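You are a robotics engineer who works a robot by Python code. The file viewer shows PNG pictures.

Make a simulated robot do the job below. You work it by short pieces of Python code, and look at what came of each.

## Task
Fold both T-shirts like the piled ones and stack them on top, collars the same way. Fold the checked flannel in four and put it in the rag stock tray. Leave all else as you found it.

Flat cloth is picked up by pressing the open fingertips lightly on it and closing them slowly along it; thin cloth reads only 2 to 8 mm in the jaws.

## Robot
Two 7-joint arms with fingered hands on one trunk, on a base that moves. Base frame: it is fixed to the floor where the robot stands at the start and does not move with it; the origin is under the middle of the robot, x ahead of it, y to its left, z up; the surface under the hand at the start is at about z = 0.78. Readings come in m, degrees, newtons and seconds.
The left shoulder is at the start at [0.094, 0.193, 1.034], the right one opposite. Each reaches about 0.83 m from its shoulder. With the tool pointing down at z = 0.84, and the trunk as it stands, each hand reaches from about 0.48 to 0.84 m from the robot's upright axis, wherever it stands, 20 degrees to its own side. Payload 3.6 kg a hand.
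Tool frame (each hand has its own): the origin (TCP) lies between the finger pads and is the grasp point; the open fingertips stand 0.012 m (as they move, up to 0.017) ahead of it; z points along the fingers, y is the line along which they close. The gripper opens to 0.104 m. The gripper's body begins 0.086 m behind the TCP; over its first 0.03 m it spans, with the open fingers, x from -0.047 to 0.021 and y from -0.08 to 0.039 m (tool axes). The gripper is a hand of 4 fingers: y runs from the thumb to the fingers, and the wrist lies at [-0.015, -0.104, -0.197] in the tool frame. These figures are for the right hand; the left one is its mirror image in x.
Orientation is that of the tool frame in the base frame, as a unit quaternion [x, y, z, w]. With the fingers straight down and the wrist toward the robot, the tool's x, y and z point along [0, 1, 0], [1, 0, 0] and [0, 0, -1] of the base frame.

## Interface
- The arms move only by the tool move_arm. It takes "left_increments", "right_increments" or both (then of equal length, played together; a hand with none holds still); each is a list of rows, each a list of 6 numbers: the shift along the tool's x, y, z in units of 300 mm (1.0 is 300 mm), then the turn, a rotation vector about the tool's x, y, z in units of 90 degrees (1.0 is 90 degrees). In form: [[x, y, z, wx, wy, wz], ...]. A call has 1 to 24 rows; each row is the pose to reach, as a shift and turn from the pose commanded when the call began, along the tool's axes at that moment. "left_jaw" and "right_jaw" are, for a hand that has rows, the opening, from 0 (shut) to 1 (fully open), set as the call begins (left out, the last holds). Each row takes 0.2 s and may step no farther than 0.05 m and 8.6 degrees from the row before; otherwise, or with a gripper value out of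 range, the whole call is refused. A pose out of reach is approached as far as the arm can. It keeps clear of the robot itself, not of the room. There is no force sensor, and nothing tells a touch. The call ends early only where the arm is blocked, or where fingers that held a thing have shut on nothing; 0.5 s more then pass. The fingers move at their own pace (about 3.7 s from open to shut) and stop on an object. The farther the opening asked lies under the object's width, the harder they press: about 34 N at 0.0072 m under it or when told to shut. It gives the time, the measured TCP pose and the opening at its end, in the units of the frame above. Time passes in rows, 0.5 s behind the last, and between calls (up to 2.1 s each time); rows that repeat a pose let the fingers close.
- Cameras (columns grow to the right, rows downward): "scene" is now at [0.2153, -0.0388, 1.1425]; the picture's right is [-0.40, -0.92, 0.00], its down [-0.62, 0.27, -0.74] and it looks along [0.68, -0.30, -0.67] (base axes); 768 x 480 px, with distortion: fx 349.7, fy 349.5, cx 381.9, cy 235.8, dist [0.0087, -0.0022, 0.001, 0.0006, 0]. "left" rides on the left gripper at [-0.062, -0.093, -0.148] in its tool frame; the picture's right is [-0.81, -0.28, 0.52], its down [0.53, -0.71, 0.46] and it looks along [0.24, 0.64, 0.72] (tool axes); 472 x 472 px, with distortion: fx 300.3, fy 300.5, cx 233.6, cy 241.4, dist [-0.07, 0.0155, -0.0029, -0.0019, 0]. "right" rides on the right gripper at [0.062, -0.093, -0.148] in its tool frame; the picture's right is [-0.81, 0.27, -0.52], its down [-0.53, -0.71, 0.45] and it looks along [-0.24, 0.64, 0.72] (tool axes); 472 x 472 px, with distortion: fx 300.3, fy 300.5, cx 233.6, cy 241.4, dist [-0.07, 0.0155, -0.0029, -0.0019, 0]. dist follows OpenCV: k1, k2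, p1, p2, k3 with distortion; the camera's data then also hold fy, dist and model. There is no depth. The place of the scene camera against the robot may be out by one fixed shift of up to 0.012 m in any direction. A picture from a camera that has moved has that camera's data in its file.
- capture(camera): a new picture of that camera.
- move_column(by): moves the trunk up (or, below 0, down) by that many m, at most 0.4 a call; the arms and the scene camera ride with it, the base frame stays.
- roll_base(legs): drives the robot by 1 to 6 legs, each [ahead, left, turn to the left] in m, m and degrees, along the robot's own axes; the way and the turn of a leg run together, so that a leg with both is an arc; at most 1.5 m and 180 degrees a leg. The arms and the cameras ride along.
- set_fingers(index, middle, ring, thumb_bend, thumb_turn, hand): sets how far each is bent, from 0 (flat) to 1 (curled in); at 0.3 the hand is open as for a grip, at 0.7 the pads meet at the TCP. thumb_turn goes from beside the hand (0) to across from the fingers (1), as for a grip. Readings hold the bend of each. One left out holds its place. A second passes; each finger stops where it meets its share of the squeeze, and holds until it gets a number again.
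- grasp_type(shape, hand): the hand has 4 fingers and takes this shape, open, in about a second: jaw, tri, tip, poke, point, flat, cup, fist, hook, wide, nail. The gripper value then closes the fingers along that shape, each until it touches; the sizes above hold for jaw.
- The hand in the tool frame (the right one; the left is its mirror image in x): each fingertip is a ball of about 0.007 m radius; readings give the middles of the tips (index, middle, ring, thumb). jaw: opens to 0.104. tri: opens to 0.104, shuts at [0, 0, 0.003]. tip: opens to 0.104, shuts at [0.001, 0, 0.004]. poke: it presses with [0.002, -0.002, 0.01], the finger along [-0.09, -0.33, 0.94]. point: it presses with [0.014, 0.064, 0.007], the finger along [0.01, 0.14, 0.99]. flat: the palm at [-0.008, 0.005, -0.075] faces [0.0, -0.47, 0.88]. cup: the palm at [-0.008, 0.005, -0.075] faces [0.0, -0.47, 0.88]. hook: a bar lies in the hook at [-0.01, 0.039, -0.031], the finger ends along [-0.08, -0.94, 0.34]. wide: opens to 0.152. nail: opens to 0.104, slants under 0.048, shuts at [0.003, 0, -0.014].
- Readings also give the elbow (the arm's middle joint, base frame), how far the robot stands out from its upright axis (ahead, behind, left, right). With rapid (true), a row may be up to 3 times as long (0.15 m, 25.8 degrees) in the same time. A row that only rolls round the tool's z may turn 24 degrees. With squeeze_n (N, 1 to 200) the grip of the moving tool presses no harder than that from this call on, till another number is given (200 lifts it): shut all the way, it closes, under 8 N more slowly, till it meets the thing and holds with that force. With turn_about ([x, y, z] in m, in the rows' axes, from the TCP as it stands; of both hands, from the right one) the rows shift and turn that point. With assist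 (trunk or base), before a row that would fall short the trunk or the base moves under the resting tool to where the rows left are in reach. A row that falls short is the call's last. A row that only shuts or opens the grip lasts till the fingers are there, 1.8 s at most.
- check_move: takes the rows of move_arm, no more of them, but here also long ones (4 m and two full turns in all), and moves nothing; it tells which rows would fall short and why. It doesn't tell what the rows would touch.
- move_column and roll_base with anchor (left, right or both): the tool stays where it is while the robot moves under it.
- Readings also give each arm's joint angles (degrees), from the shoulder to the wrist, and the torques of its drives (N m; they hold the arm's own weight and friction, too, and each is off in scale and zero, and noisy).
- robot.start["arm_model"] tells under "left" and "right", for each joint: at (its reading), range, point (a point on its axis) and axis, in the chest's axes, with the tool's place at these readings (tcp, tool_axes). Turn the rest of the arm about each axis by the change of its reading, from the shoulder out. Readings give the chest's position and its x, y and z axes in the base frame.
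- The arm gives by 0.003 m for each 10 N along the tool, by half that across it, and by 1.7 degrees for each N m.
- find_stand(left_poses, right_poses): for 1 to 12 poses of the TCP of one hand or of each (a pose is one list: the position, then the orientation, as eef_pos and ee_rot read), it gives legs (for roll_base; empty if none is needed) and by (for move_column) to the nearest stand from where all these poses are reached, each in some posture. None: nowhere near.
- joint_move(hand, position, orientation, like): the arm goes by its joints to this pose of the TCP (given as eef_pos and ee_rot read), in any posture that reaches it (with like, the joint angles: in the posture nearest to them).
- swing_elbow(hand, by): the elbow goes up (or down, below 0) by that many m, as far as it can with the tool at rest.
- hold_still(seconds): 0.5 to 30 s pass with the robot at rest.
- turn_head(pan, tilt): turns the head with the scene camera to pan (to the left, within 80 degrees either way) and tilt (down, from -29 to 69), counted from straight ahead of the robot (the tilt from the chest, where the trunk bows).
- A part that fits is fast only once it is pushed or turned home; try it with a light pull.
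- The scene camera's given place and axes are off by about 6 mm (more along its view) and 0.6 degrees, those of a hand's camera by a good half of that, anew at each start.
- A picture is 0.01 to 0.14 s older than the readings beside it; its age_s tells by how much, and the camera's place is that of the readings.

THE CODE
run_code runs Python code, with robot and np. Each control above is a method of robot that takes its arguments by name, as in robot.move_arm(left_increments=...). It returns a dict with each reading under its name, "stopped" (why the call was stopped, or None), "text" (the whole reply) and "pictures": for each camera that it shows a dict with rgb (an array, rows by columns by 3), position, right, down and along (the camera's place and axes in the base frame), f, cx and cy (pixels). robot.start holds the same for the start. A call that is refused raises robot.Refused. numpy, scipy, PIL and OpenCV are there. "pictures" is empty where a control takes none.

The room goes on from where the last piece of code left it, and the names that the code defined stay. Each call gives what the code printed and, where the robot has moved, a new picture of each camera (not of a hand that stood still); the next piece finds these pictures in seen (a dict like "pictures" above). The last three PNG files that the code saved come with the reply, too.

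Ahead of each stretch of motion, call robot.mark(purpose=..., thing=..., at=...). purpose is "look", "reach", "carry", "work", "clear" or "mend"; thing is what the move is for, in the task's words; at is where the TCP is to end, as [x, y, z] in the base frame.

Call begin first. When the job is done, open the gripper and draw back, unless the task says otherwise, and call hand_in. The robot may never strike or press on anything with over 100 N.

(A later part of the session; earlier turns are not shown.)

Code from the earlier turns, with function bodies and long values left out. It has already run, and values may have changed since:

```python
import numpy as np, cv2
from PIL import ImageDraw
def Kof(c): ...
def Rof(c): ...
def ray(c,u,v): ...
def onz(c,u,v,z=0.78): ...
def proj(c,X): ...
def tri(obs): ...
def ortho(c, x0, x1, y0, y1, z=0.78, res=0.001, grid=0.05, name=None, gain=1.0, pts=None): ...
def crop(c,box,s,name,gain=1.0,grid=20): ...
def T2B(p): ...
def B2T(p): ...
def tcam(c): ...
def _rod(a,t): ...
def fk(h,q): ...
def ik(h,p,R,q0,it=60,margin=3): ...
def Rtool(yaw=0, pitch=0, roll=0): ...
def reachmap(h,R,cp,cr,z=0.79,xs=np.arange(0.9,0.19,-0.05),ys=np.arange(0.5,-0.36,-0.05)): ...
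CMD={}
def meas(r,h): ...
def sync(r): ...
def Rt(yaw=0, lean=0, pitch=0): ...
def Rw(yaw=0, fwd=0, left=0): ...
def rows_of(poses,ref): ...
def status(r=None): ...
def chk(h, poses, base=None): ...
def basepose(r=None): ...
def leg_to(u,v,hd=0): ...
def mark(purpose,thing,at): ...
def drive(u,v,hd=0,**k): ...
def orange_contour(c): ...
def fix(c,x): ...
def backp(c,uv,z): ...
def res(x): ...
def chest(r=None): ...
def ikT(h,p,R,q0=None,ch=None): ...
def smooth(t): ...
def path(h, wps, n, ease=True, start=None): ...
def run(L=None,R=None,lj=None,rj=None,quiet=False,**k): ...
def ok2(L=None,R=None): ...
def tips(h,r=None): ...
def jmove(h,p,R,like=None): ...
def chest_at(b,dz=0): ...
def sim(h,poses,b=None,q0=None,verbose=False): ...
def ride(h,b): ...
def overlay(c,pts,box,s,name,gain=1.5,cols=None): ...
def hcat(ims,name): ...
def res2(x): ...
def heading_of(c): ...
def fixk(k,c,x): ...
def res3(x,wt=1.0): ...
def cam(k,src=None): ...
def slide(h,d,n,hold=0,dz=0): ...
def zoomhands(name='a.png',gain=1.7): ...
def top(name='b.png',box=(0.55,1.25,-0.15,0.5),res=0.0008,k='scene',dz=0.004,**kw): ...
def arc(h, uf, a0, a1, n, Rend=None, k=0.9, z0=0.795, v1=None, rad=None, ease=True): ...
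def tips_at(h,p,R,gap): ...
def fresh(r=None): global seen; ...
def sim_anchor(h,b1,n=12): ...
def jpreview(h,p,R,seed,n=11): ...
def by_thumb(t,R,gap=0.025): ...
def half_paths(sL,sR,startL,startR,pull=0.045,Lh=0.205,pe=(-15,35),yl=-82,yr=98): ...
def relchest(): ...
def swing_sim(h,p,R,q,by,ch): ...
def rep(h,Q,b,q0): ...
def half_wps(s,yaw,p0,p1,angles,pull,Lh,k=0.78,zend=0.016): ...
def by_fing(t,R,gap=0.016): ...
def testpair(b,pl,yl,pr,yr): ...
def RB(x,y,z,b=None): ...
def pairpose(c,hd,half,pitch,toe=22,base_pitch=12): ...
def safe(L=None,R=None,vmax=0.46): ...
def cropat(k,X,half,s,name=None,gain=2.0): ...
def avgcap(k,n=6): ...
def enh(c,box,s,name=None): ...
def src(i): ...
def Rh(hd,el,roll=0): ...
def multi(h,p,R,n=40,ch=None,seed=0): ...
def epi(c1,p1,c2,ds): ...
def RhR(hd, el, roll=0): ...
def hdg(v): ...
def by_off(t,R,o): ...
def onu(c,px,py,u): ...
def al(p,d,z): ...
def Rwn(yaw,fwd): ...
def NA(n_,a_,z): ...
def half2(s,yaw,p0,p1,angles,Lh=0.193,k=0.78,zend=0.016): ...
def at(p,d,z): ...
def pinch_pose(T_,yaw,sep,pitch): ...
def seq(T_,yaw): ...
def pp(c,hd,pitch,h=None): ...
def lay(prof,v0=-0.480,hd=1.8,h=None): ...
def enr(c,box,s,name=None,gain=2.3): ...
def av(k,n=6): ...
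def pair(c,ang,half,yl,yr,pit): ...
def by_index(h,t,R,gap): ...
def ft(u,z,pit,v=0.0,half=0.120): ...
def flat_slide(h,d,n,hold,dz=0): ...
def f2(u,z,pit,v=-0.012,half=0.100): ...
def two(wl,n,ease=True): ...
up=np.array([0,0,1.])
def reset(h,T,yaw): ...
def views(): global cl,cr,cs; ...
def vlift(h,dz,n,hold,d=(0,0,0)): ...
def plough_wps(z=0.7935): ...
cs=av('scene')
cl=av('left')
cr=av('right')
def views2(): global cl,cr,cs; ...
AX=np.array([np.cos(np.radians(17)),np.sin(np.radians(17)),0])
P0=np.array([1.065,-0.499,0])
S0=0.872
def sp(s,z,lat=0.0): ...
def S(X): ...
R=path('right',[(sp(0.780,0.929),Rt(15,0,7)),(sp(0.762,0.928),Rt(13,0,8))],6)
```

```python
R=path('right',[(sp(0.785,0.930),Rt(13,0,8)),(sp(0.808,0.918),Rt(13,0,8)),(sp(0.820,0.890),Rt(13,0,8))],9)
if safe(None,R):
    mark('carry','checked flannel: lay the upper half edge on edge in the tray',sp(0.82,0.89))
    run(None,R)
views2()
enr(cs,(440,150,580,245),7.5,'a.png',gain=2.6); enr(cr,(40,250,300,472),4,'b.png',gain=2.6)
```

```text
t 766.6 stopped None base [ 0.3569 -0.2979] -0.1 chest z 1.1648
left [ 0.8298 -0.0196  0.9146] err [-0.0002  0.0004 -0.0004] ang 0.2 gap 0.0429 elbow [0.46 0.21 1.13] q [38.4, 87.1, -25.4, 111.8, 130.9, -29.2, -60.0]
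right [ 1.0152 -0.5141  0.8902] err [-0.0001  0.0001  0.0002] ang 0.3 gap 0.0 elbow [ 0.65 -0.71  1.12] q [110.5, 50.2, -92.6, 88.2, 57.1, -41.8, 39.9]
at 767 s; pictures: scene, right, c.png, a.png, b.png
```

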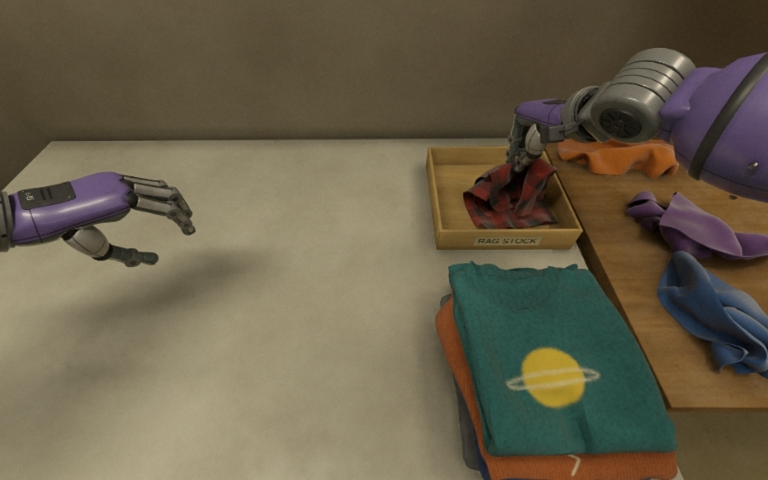

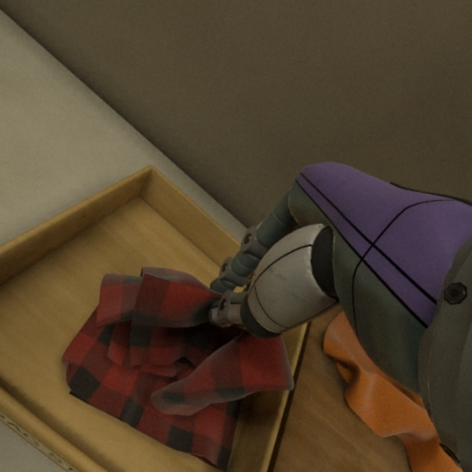

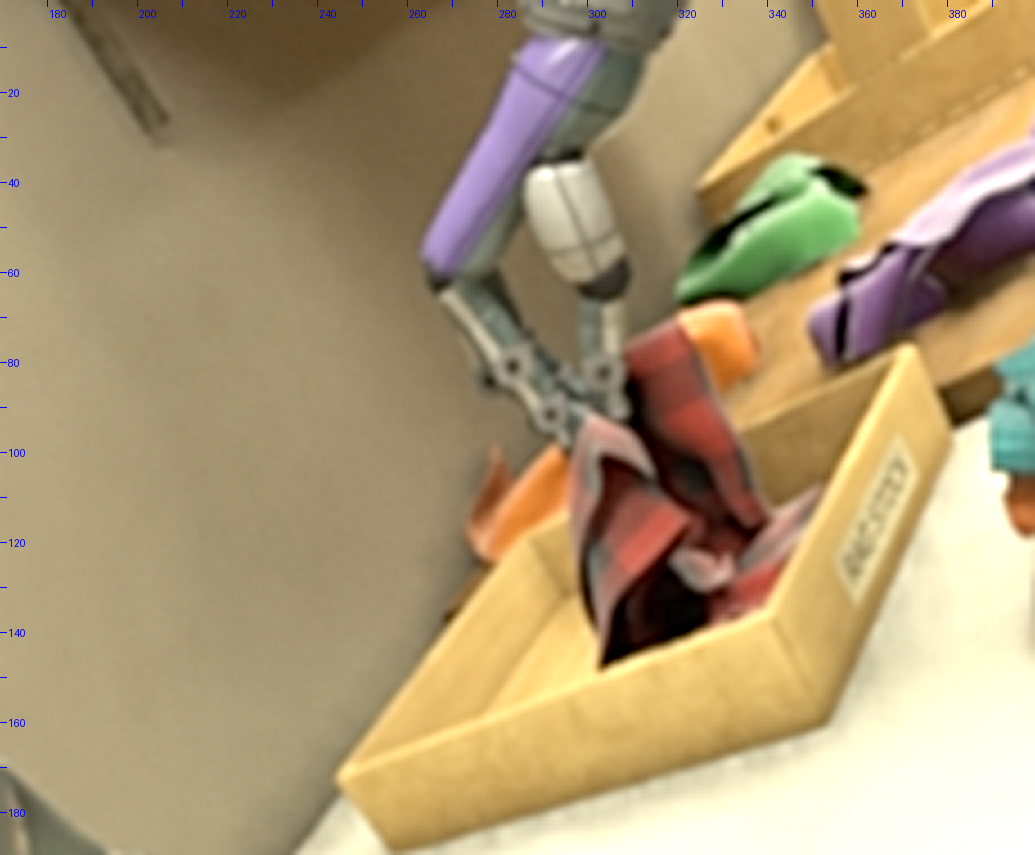

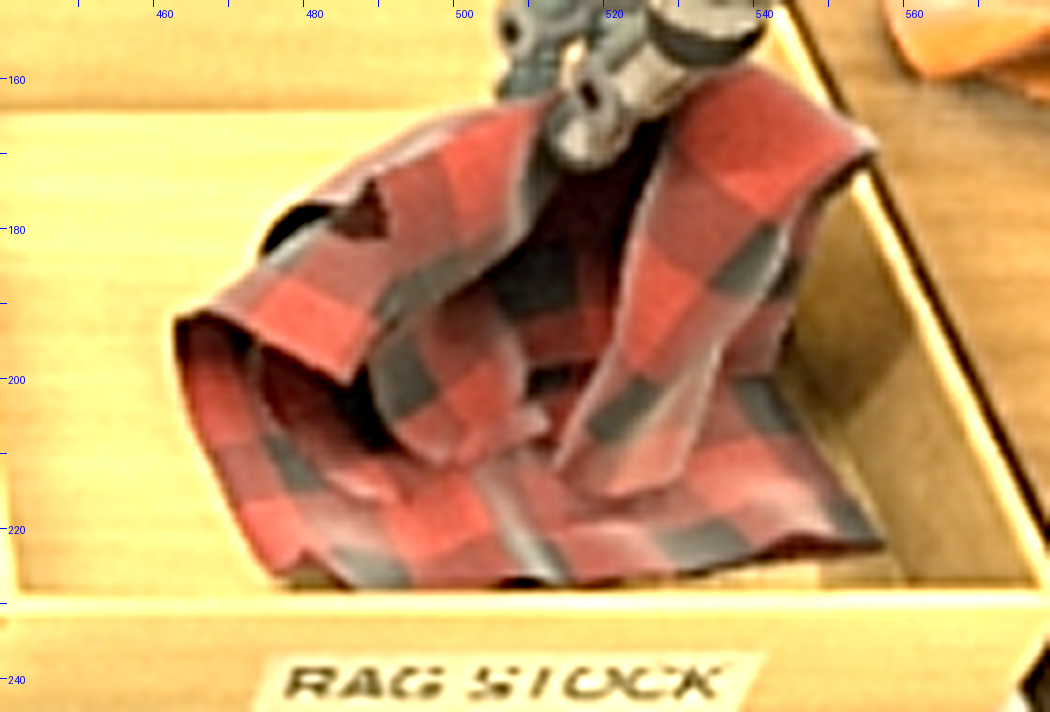

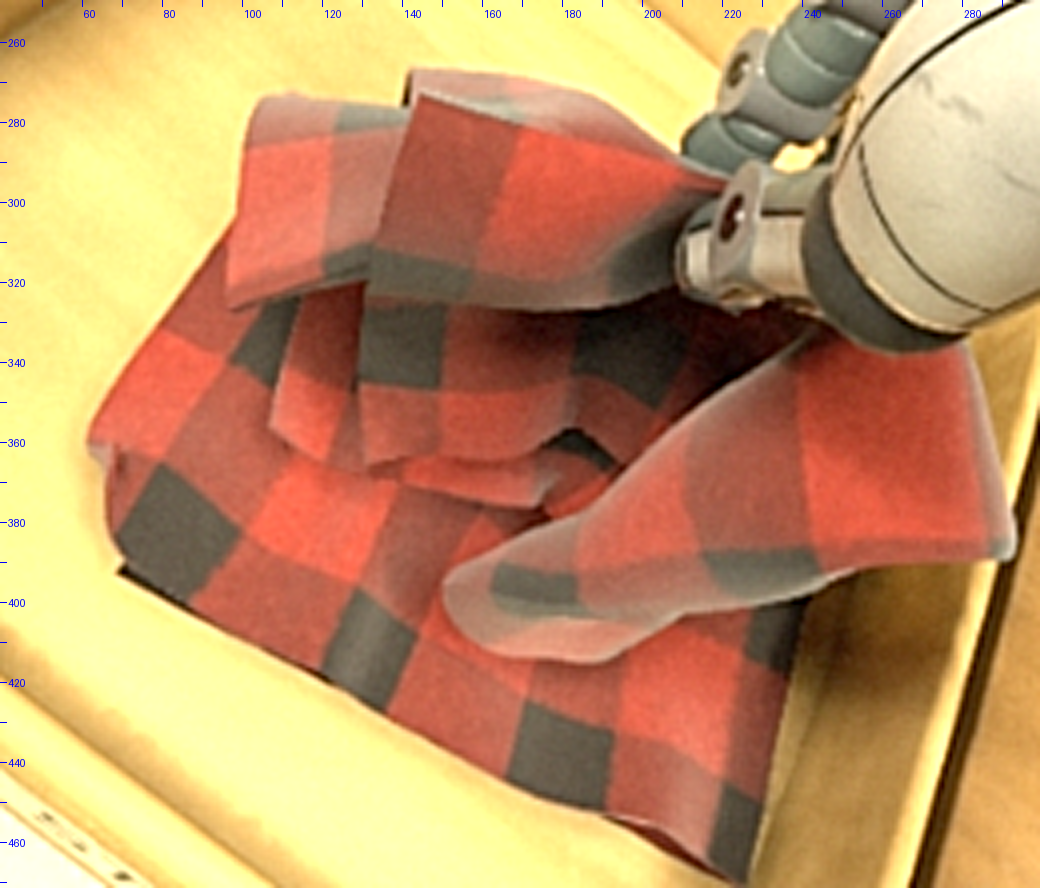

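```python
for n,a,b in [('L4 corner',(499,212),(131,366)),('L3 corner',(490,216.5),(107,356)),('R corner',(530,212),(191,414)),('R flute',(515,213),(150,398)),('low R',(557,222.5),(226,470)),('low L',(487,228),(69,393))]:
    X,e=tri([(cs,*a),(cr,*b)]); print(n,X.round(4),e,S(X))
R=path('right',[(sp(0.824,0.877),Rt(13,0,6)),(sp(0.852,0.858),Rt(14,1,3)),(sp(0.874,0.835),Rt(15,2,0))],10)
if safe(None,R):
    mark('carry','checked flannel: lay the upper half edge on edge in the tray',sp(0.874,0.835))
    run(None,R)
views2()
enr(cs,(440,150,580,245),7.5,'a.png',gain=2.6); enr(cr,(0,220,320,472),3.3,'b.png',gain=2.6)
ortho(cr,0.90,1.15,-0.63,-0.37,z=0.797,res=0.0003,gain=2.2,name='c.png')
```

```text
L4 corner [ 0.9783 -0.4984  0.8082] [0.0009, 0.0009] 0.7899
L3 corner [ 0.9749 -0.4822  0.8016] [0.0023, 0.0023] 0.7913
R corner [ 0.9795 -0.5545  0.8058] [0.0003, 0.0003] 0.7746
R flute [ 0.9655 -0.5202  0.8188] [0.0009, 0.0009] 0.7712
low R [ 0.9691 -0.6057  0.7889] [0.0002, 0.0002] 0.7497
low L [ 0.9457 -0.4756  0.8005] [0.0024, 0.0024] 0.7653
t 769.0 stopped None base [ 0.3569 -0.2979] -0.1 chest z 1.1642
left [ 0.8298 -0.0196  0.9146] err [-0.0002  0.0004 -0.0004] ang 0.2 gap 0.0429 elbow [0.46 0.21 1.13] q [38.4, 87.2, -25.3, 111.9, 131.0, -29.2, -60.0]
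right [ 1.0669 -0.4982  0.8349] err [-0.0001  0.0002 -0.0001] ang 0.2 gap 0.0 elbow [ 0.7  -0.63  1.1 ] q [107.3, 32.6, -92.2, 56.1, 80.8, -40.5, 12.5]
at 769 s; pictures: scene, right, a.png, b.png, c.png
```

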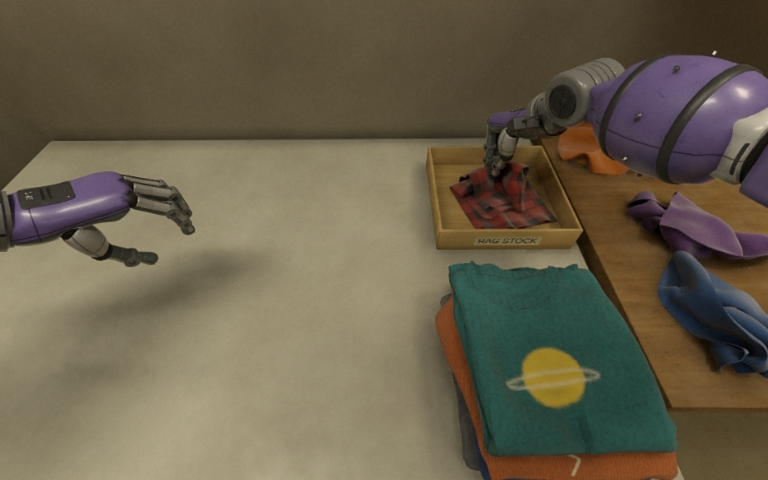

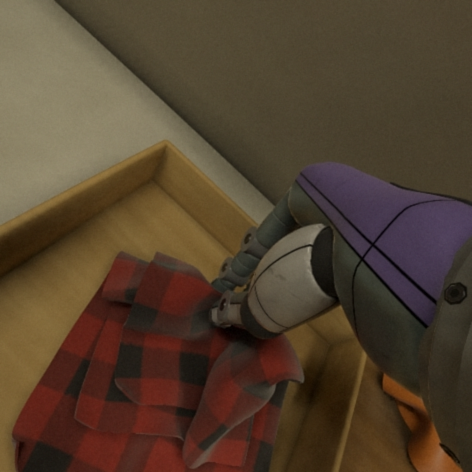

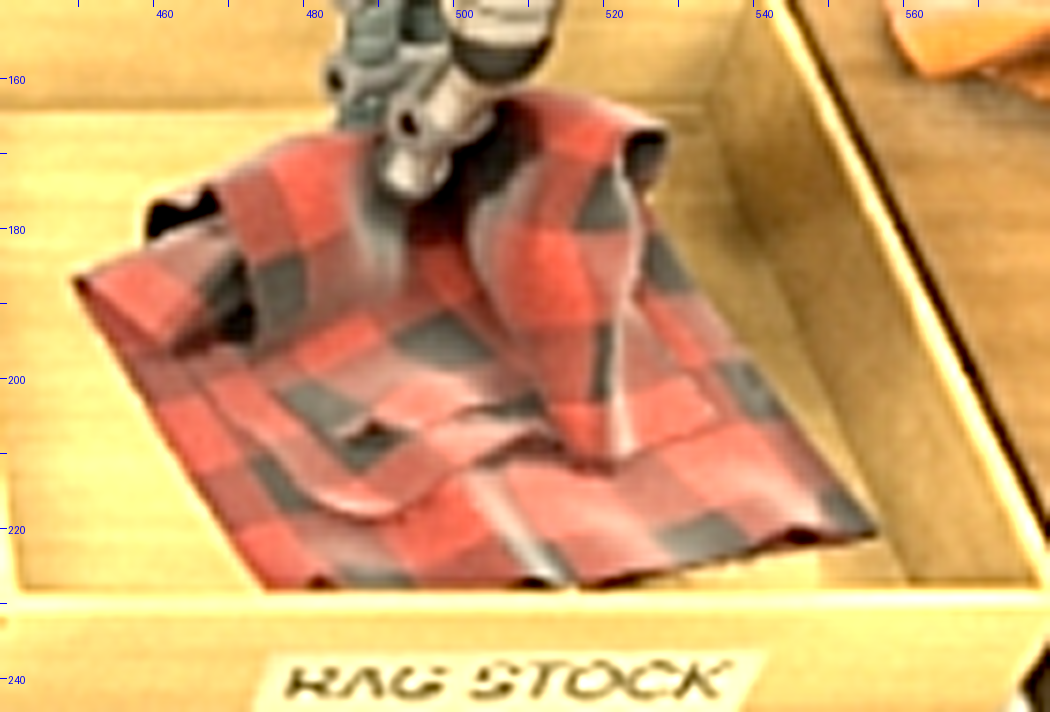

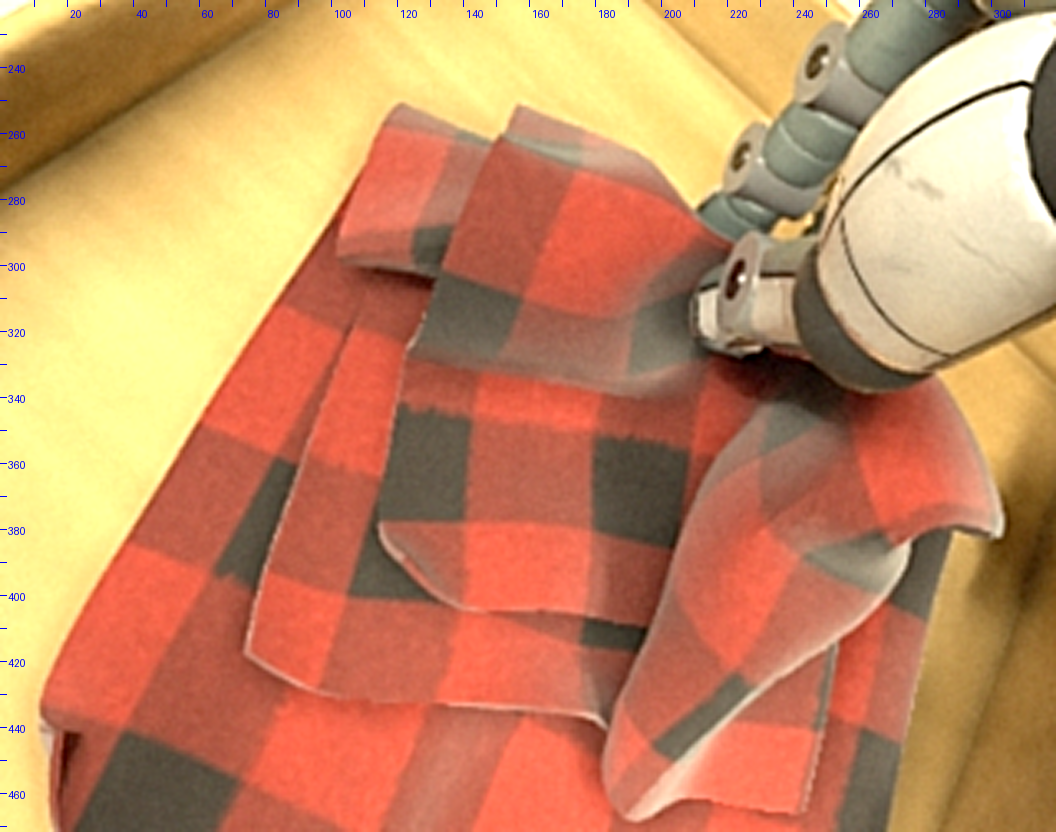

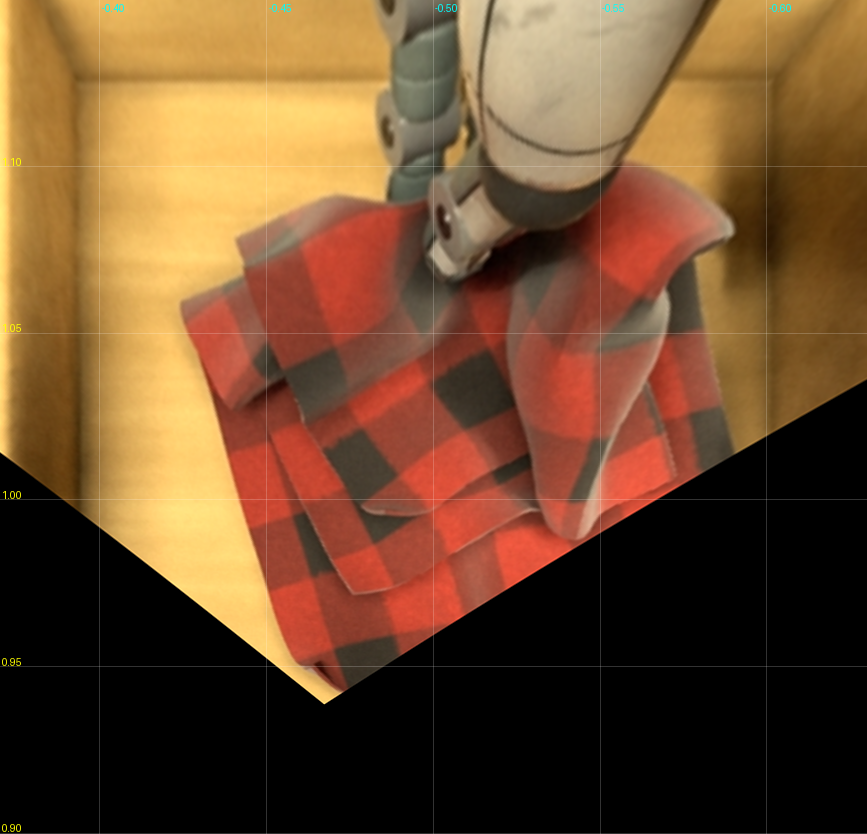

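```python
R=path('right',[(sp(0.881,0.820),Rt(15,2,3)),(sp(0.882,0.809),Rt(15,2,5))],5)
if safe(None,R):
    mark('carry','checked flannel, folded in four: set it down in the rag stock tray',sp(0.882,0.809))
    run(None,R,quiet=True)
t0=tips('right'); print(t0.round(4))
g=0.044
w=by_index('right',t0[0]*np.array([1,1,0])+AX*0.002+0.8075*up,Rt(15,3,0),g)
print(tips_at('right',*w,g).round(4))
R=path('right',[w],8,ease=False)
if safe(None,R):
    mark('clear','checked flannel: let go in the rag stock tray',w[0])
    run(None,R,rj=g/0.104)
print(tips('right').round(4))
def views3():
    views2()
    enr(cs,(430,140,580,245),7,'a.png',gain=2.6); enr(cr,(0,170,360,472),3,'b.png',gain=2.6)
    ortho(cr,0.90,1.15,-0.63,-0.37,z=0.797,res=0.0003,gain=2.2,name='c.png')
views3()
```

```text
[[ 1.0782 -0.4883  0.8053]
 [ 1.0815 -0.5074  0.8064]
 [ 1.082  -0.5233  0.8077]
 [ 1.0647 -0.4971  0.8047]]
[[ 1.0801 -0.4877  0.8075]
 [ 1.0845 -0.5041  0.8066]
 [ 1.0887 -0.5197  0.8098]
 [ 1.0257 -0.5085  0.8082]]
t 772.4 stopped None base [ 0.3569 -0.2979] -0.1 chest z 1.1642
left [ 0.8298 -0.0196  0.9146] err [-0.0002  0.0004 -0.0004] ang 0.2 gap 0.0429 elbow [0.46 0.21 1.13] q [38.4, 87.2, -25.3, 111.8, 131.0, -29.2, -60.0]
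right [ 1.0534 -0.5013  0.811 ] err [-0.0003 -0.0002 -0.0002] ang 0.3 gap 0.0441 elbow [ 0.7  -0.64  1.08] q [104.5, 34.5, -91.8, 58.7, 78.7, -38.5, 14.5]
[[ 1.0801 -0.4878  0.8072]
 [ 1.0837 -0.504   0.8064]
 [ 1.0892 -0.52    0.8097]
 [ 1.0243 -0.5088  0.8081]]
at 772 s; pictures: scene, right, a.png, b.png, c.png
```

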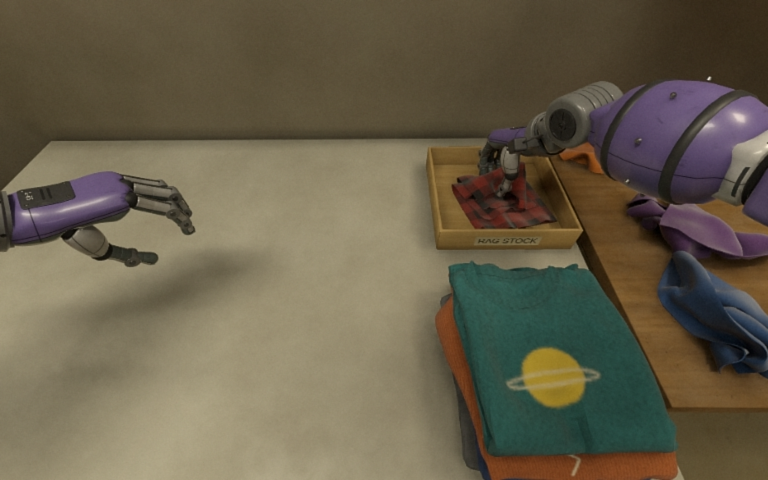

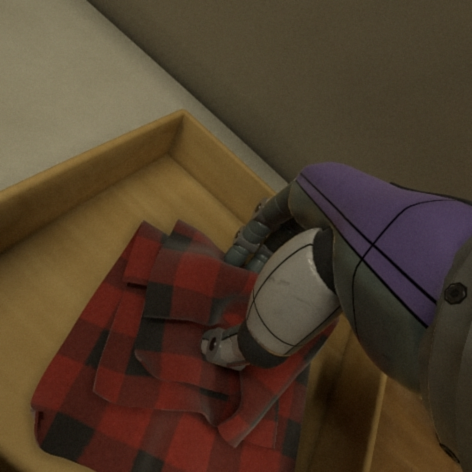

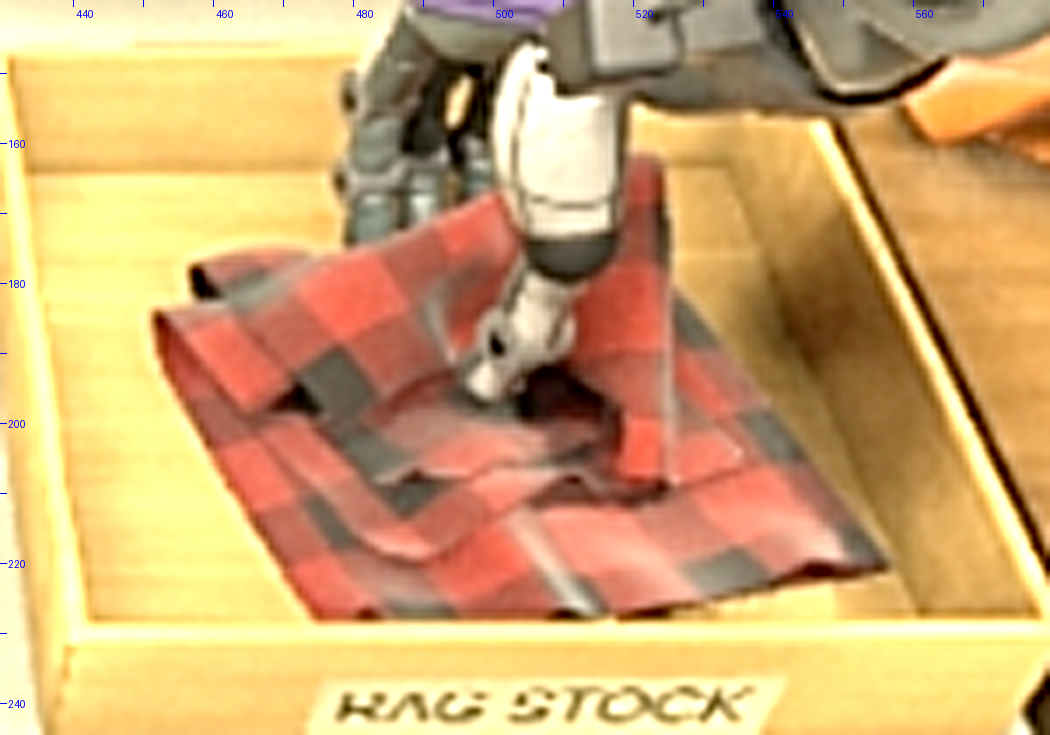

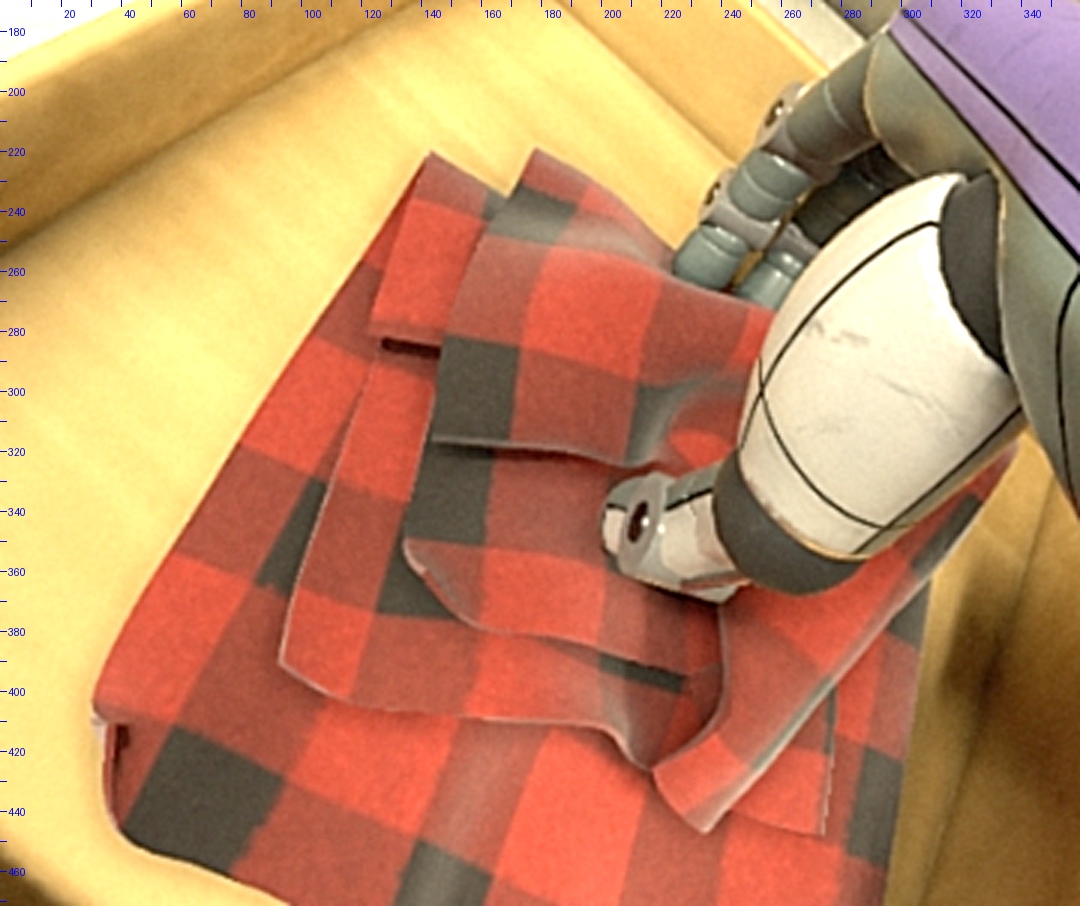

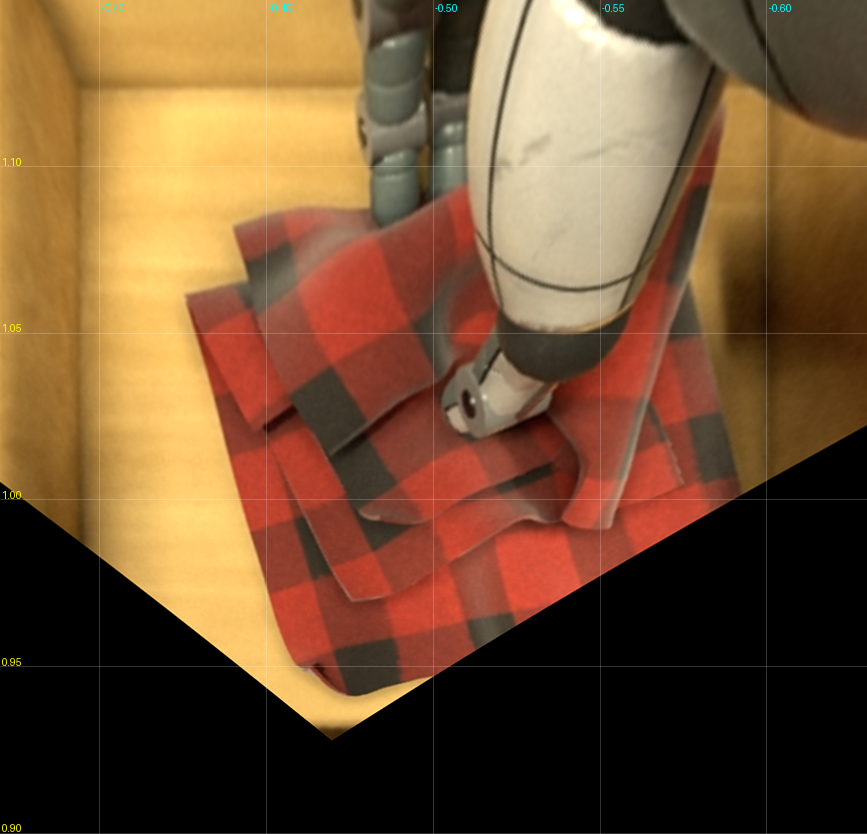

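```python
pr,Rr=CMD['right']
R=path('right',[(pr+AX*0.003+0.025*up,Rr),(np.array([1.035,-0.535,0.895]),Rt(15,2,0))],9)
if safe(None,R):
    mark('clear','checked flannel in the rag stock tray',(1.035,-0.535,0.895))
    run(None,R)
views3()
enr(cl,(240,80,390,190),6.5,'b.png',gain=2.4)
```

```text
t 774.7 stopped None base [ 0.3569 -0.2979] -0.1 chest z 1.1648
left [ 0.8298 -0.0197  0.9145] err [-0.0002  0.0003 -0.0005] ang 0.3 gap 0.0429 elbow [0.46 0.21 1.13] q [38.4, 87.1, -25.4, 111.8, 130.9, -29.3, -60.1]
right [ 1.0348 -0.5343  0.895 ] err [-0.0002  0.0007  0.    ] ang 0.4 gap 0.0441 elbow [ 0.67 -0.69  1.13] q [112.6, 44.3, -91.0, 71.4, 79.9, -47.0, 16.3]
at 775 s; pictures: scene, right, a.png, c.png, b.png
```

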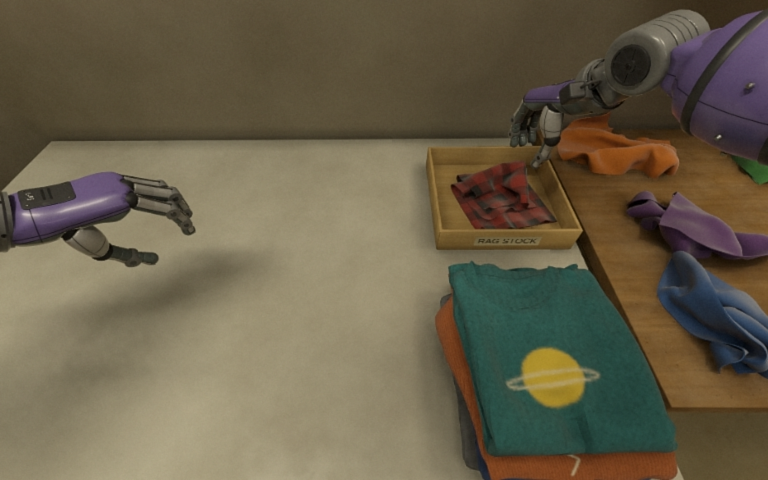

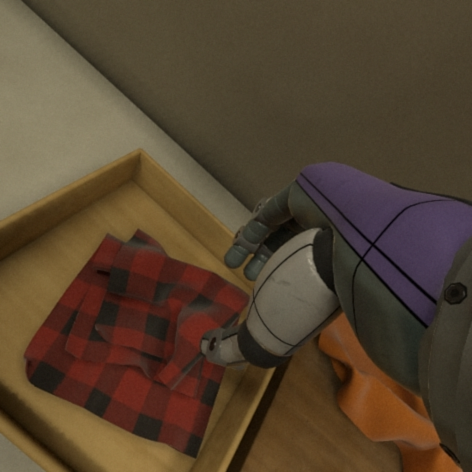

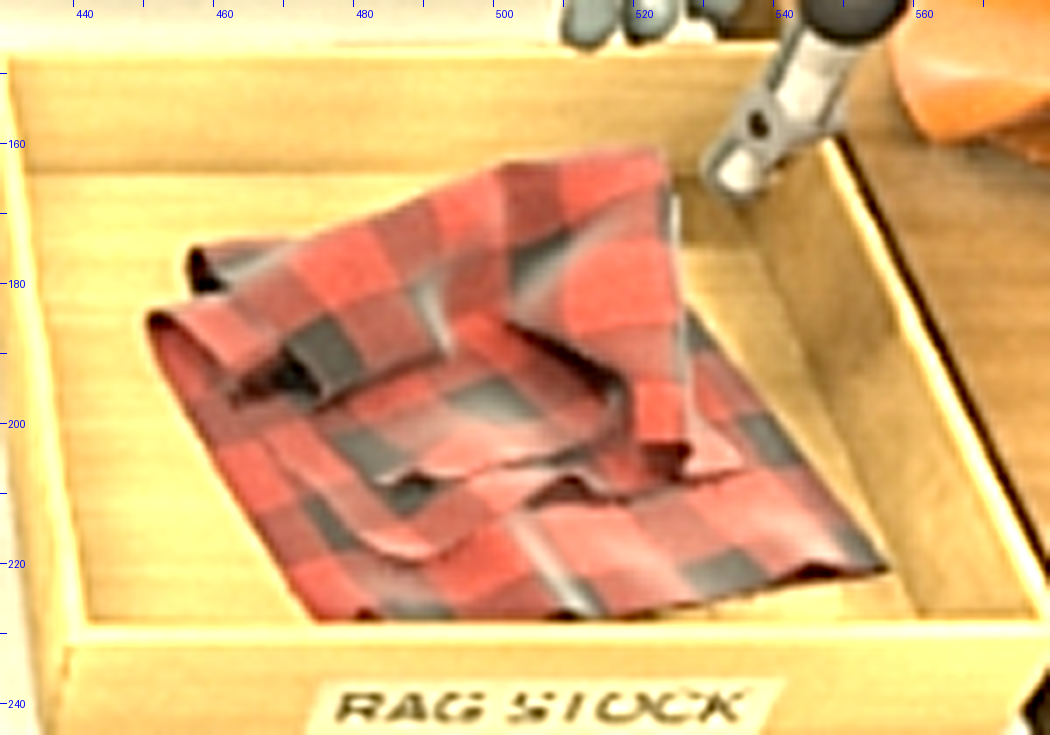

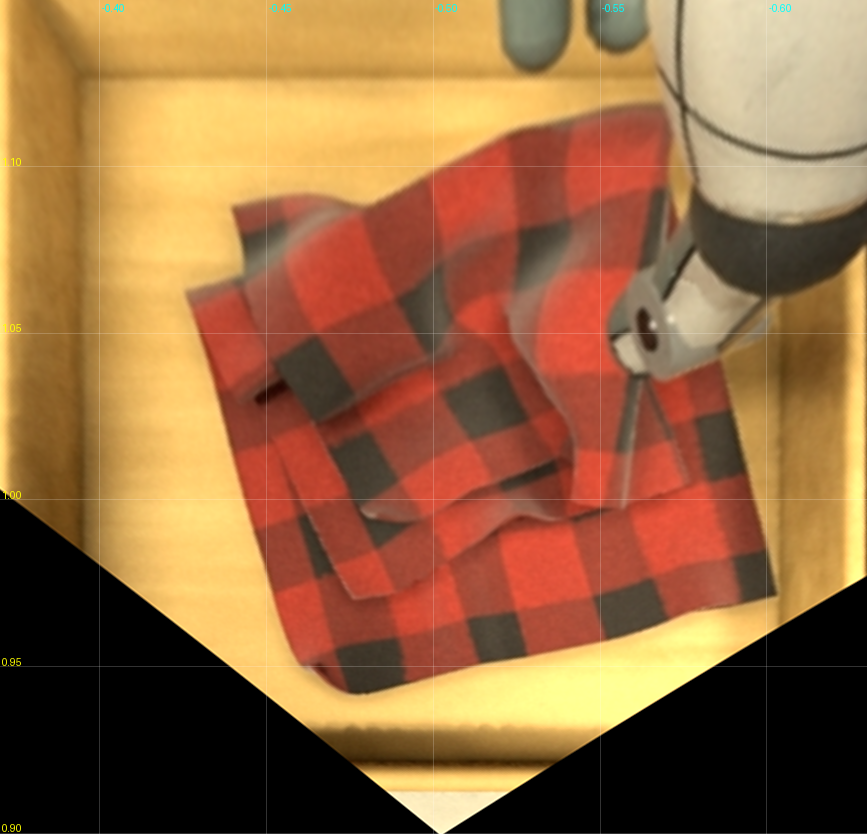

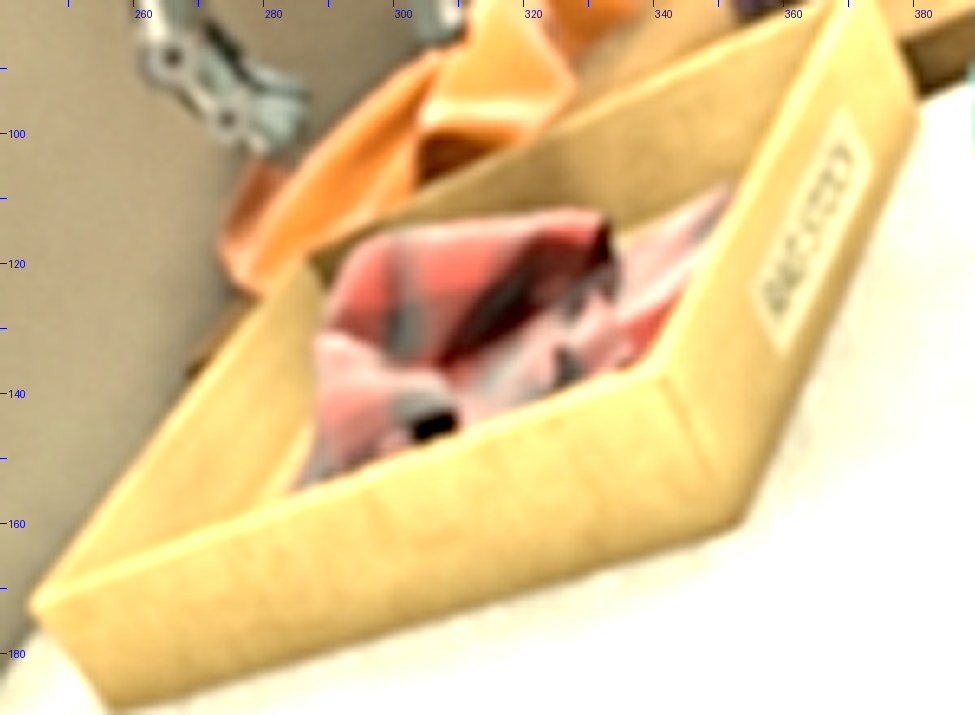

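```python
enr(cr,(80,250,260,410),6,'a.png',gain=2.8); enr(cs,(470,155,550,225),13,'b.png',gain=2.6)
for n,a,b in [('R corner',(535,206),(194,401)),('crest near',(528,203),(172,390)),('flute left near',(519,203),(160,379)),('L4 corner',(484,208),(95,327)),('L3 corner',(488,219),(65,348)),('lip L',(475,198),(108,290)),('lip M',(493,190),(163,305)),('flute valley',(502,185),(182,312)),('far L',(457,175),(138,229)),('far L in',(451,185),(109,233))]:
    X,e=tri([(cs,*a),(cr,*b)]); print(n,X.round(4),e,S(X))
print('crest near',tri([(cs,528,203),(cl,332,114)]),'far R top',tri([(cs,524,161),(cl,298,116)]))
```

```text
R corner [ 1.0041 -0.5765  0.7949] [0.0023, 0.0023] 0.7917
crest near [ 0.994  -0.5536  0.8134] [0.0009, 0.0009] 0.7887
flute left near [ 0.9959 -0.5404  0.8109] [0.0025, 0.0025] 0.7943
L4 corner [ 0.9959 -0.4791  0.7989] [0.0011, 0.0011] 0.8123
L3 corner [ 0.9692 -0.4778  0.801 ] [0.002, 0.002] 0.7872
lip L [ 1.0229 -0.4659  0.7993] [0.0005, 0.0005] 0.842
lip M [ 1.049  -0.507   0.7938] [0.0006, 0.0006] 0.8549
flute valley [ 1.0518 -0.5229  0.8036] [0.0012, 0.0012] 0.8529
far L [ 1.0852 -0.4413  0.8013] [0.0002, 0.0002] 0.9087
far L in [ 1.0637 -0.4269  0.7955] [0.0008, 0.0008] 0.8924
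crest near (array([ 0.9961, -0.5535,  0.8124]), [0.0005, 0.0005]) far R top (array([ 1.0734, -0.5586,  0.8406]), [0.0029, 0.0029])
at 775 s; pictures: a.png, b.png
```

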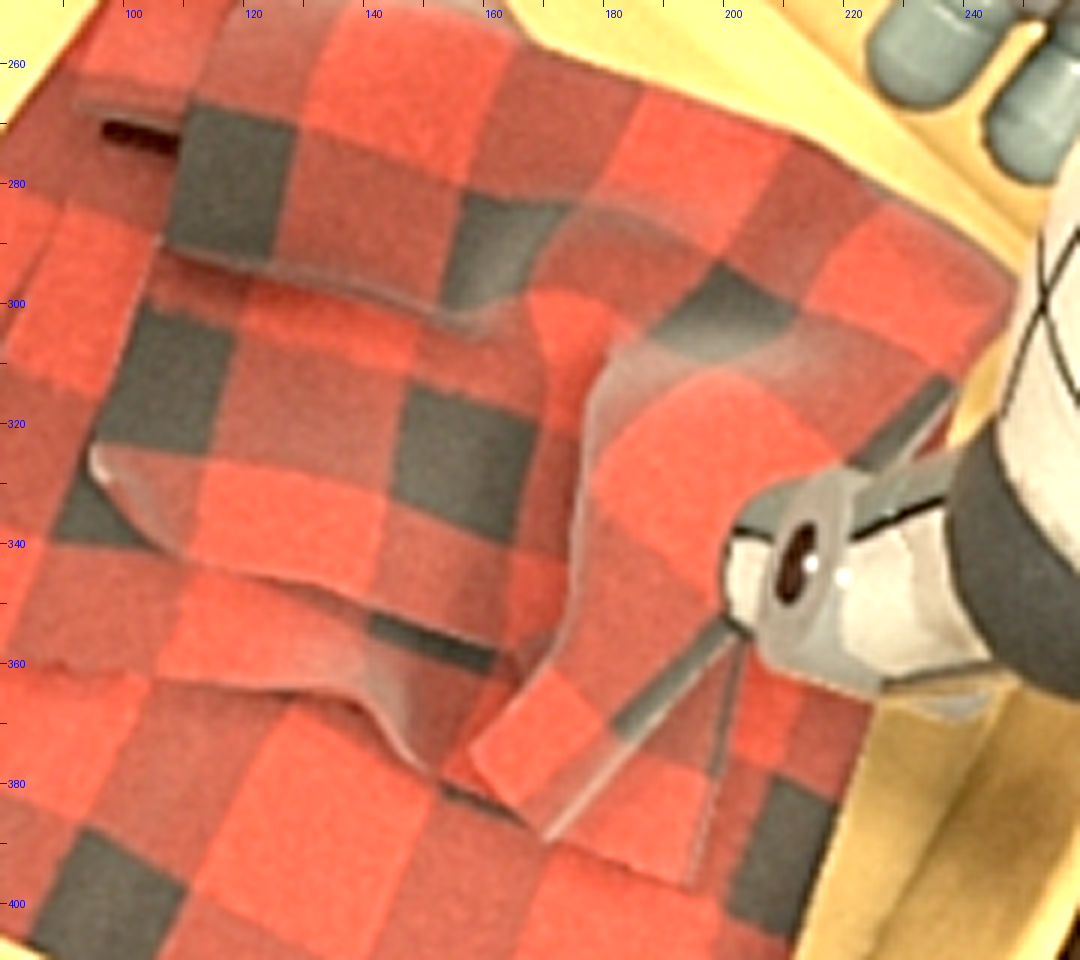

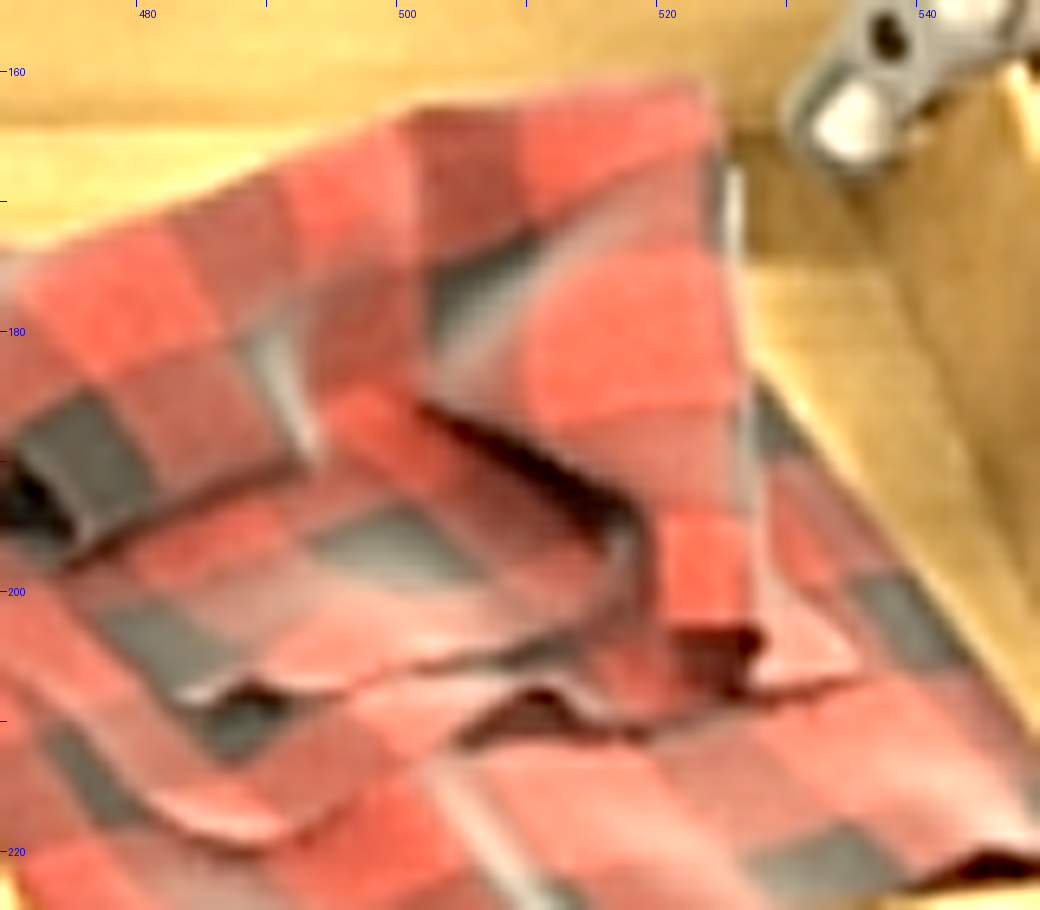

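```python
g=0.024; Rf=Rt(78,-14,-10)
PF=np.array([1.013,-0.552,0.8115])
print(tips_at('right',PF,Rf,g).round(4))
pr,Rr=CMD['right']
R=path('right',[(np.array([1.015,-0.548,0.885]),Rt(55,-8,-5)),(PF+np.array([-0.008,0,0.045]),Rf),(PF+np.array([-0.005,0,0.028]),Rf)],20)
print(safe(None,R)); E,EL,q=sim('right',R); print(q[-1].round(0),EL[-1])
R2=path('right',[(PF,Rf),(np.array([0.996,-0.584,0.833]),Rt(88,-14,-10))],10,start=R[-1]); rep('right',R2,basepose(),q[-1])
```

```text
[[ 1.0119 -0.5336  0.8029]
 [ 1.0282 -0.5363  0.807 ]
 [ 1.0428 -0.538   0.8146]
 [ 1.0097 -0.5709  0.8119]]
True
[105.  40. -84.  58. 103. -59. -74.] [ 0.6807 -0.6688  1.095 ]
r err 0.000 elbow maxv [ 0.69 -0.66  1.08] minz [ 0.69 -0.66  1.08] q4 51..57 q6 -65..-57 q2 37..41 end [104.  42. -81.  53. 108. -66. -90.]
at 775 s; pictures: scene
```

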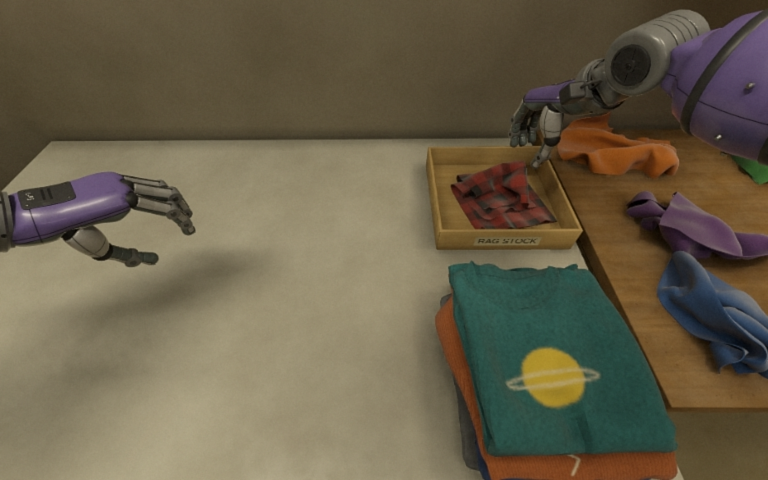

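```python
PF=np.array([1.020,-0.553,0.8135])
R=path('right',[(np.array([1.018,-0.548,0.885]),Rt(55,-8,-5)),(PF+np.array([-0.008,0,0.048]),Rf),(PF+np.array([-0.006,0,0.032]),Rf)],20)
if safe(None,R):
    mark('mend','checked flannel: standing edge of the upper half',PF)
    run(None,R,rj=g/0.104)
cs=av('scene'); cl=av('left'); cr=av('right')
im=enr(cr,(60,170,380,472),3.2,None,gain=2.6); d=ImageDraw.Draw(im)
for P,col in [(tips_at('right',PF,Rf,g),(0,255,0)),(np.array([[0.995,-0.5535,0.813],[1.015,-0.555,0.820],[1.035,-0.556,0.827],[1.055,-0.557,0.834]]),(0,0,255))]:
    for x,y in proj(cr,P): x=(x-60+.5)*3.2; y=(y-170+.5)*3.2; d.ellipse([x-5,y-5,x+5,y+5],outline=col,width=2)
im.save('b.png'); enr(cs,(450,110,600,245),7,'a.png',gain=2.4); enr(cl,(260,50,390,170),7.5,'c.png',gain=2.4)
```

```text
t 779.1 stopped None base [ 0.3569 -0.2979] -0.1 chest z 1.1652
left [ 0.8299 -0.0198  0.9149] err [-0.0001  0.0002 -0.0001] ang 0.2 gap 0.0429 elbow [0.46 0.21 1.13] q [38.5, 87.0, -25.4, 111.8, 130.7, -29.3, -59.9]
right [ 1.014  -0.5528  0.8455] err [0.     0.0002 0.    ] ang 0.2 gap 0.0235 elbow [ 0.69 -0.66  1.1 ] q [105.7, 38.7, -83.5, 54.5, 104.1, -60.5, -75.3]
at 779 s; pictures: scene, right, b.png, a.png, c.png
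```

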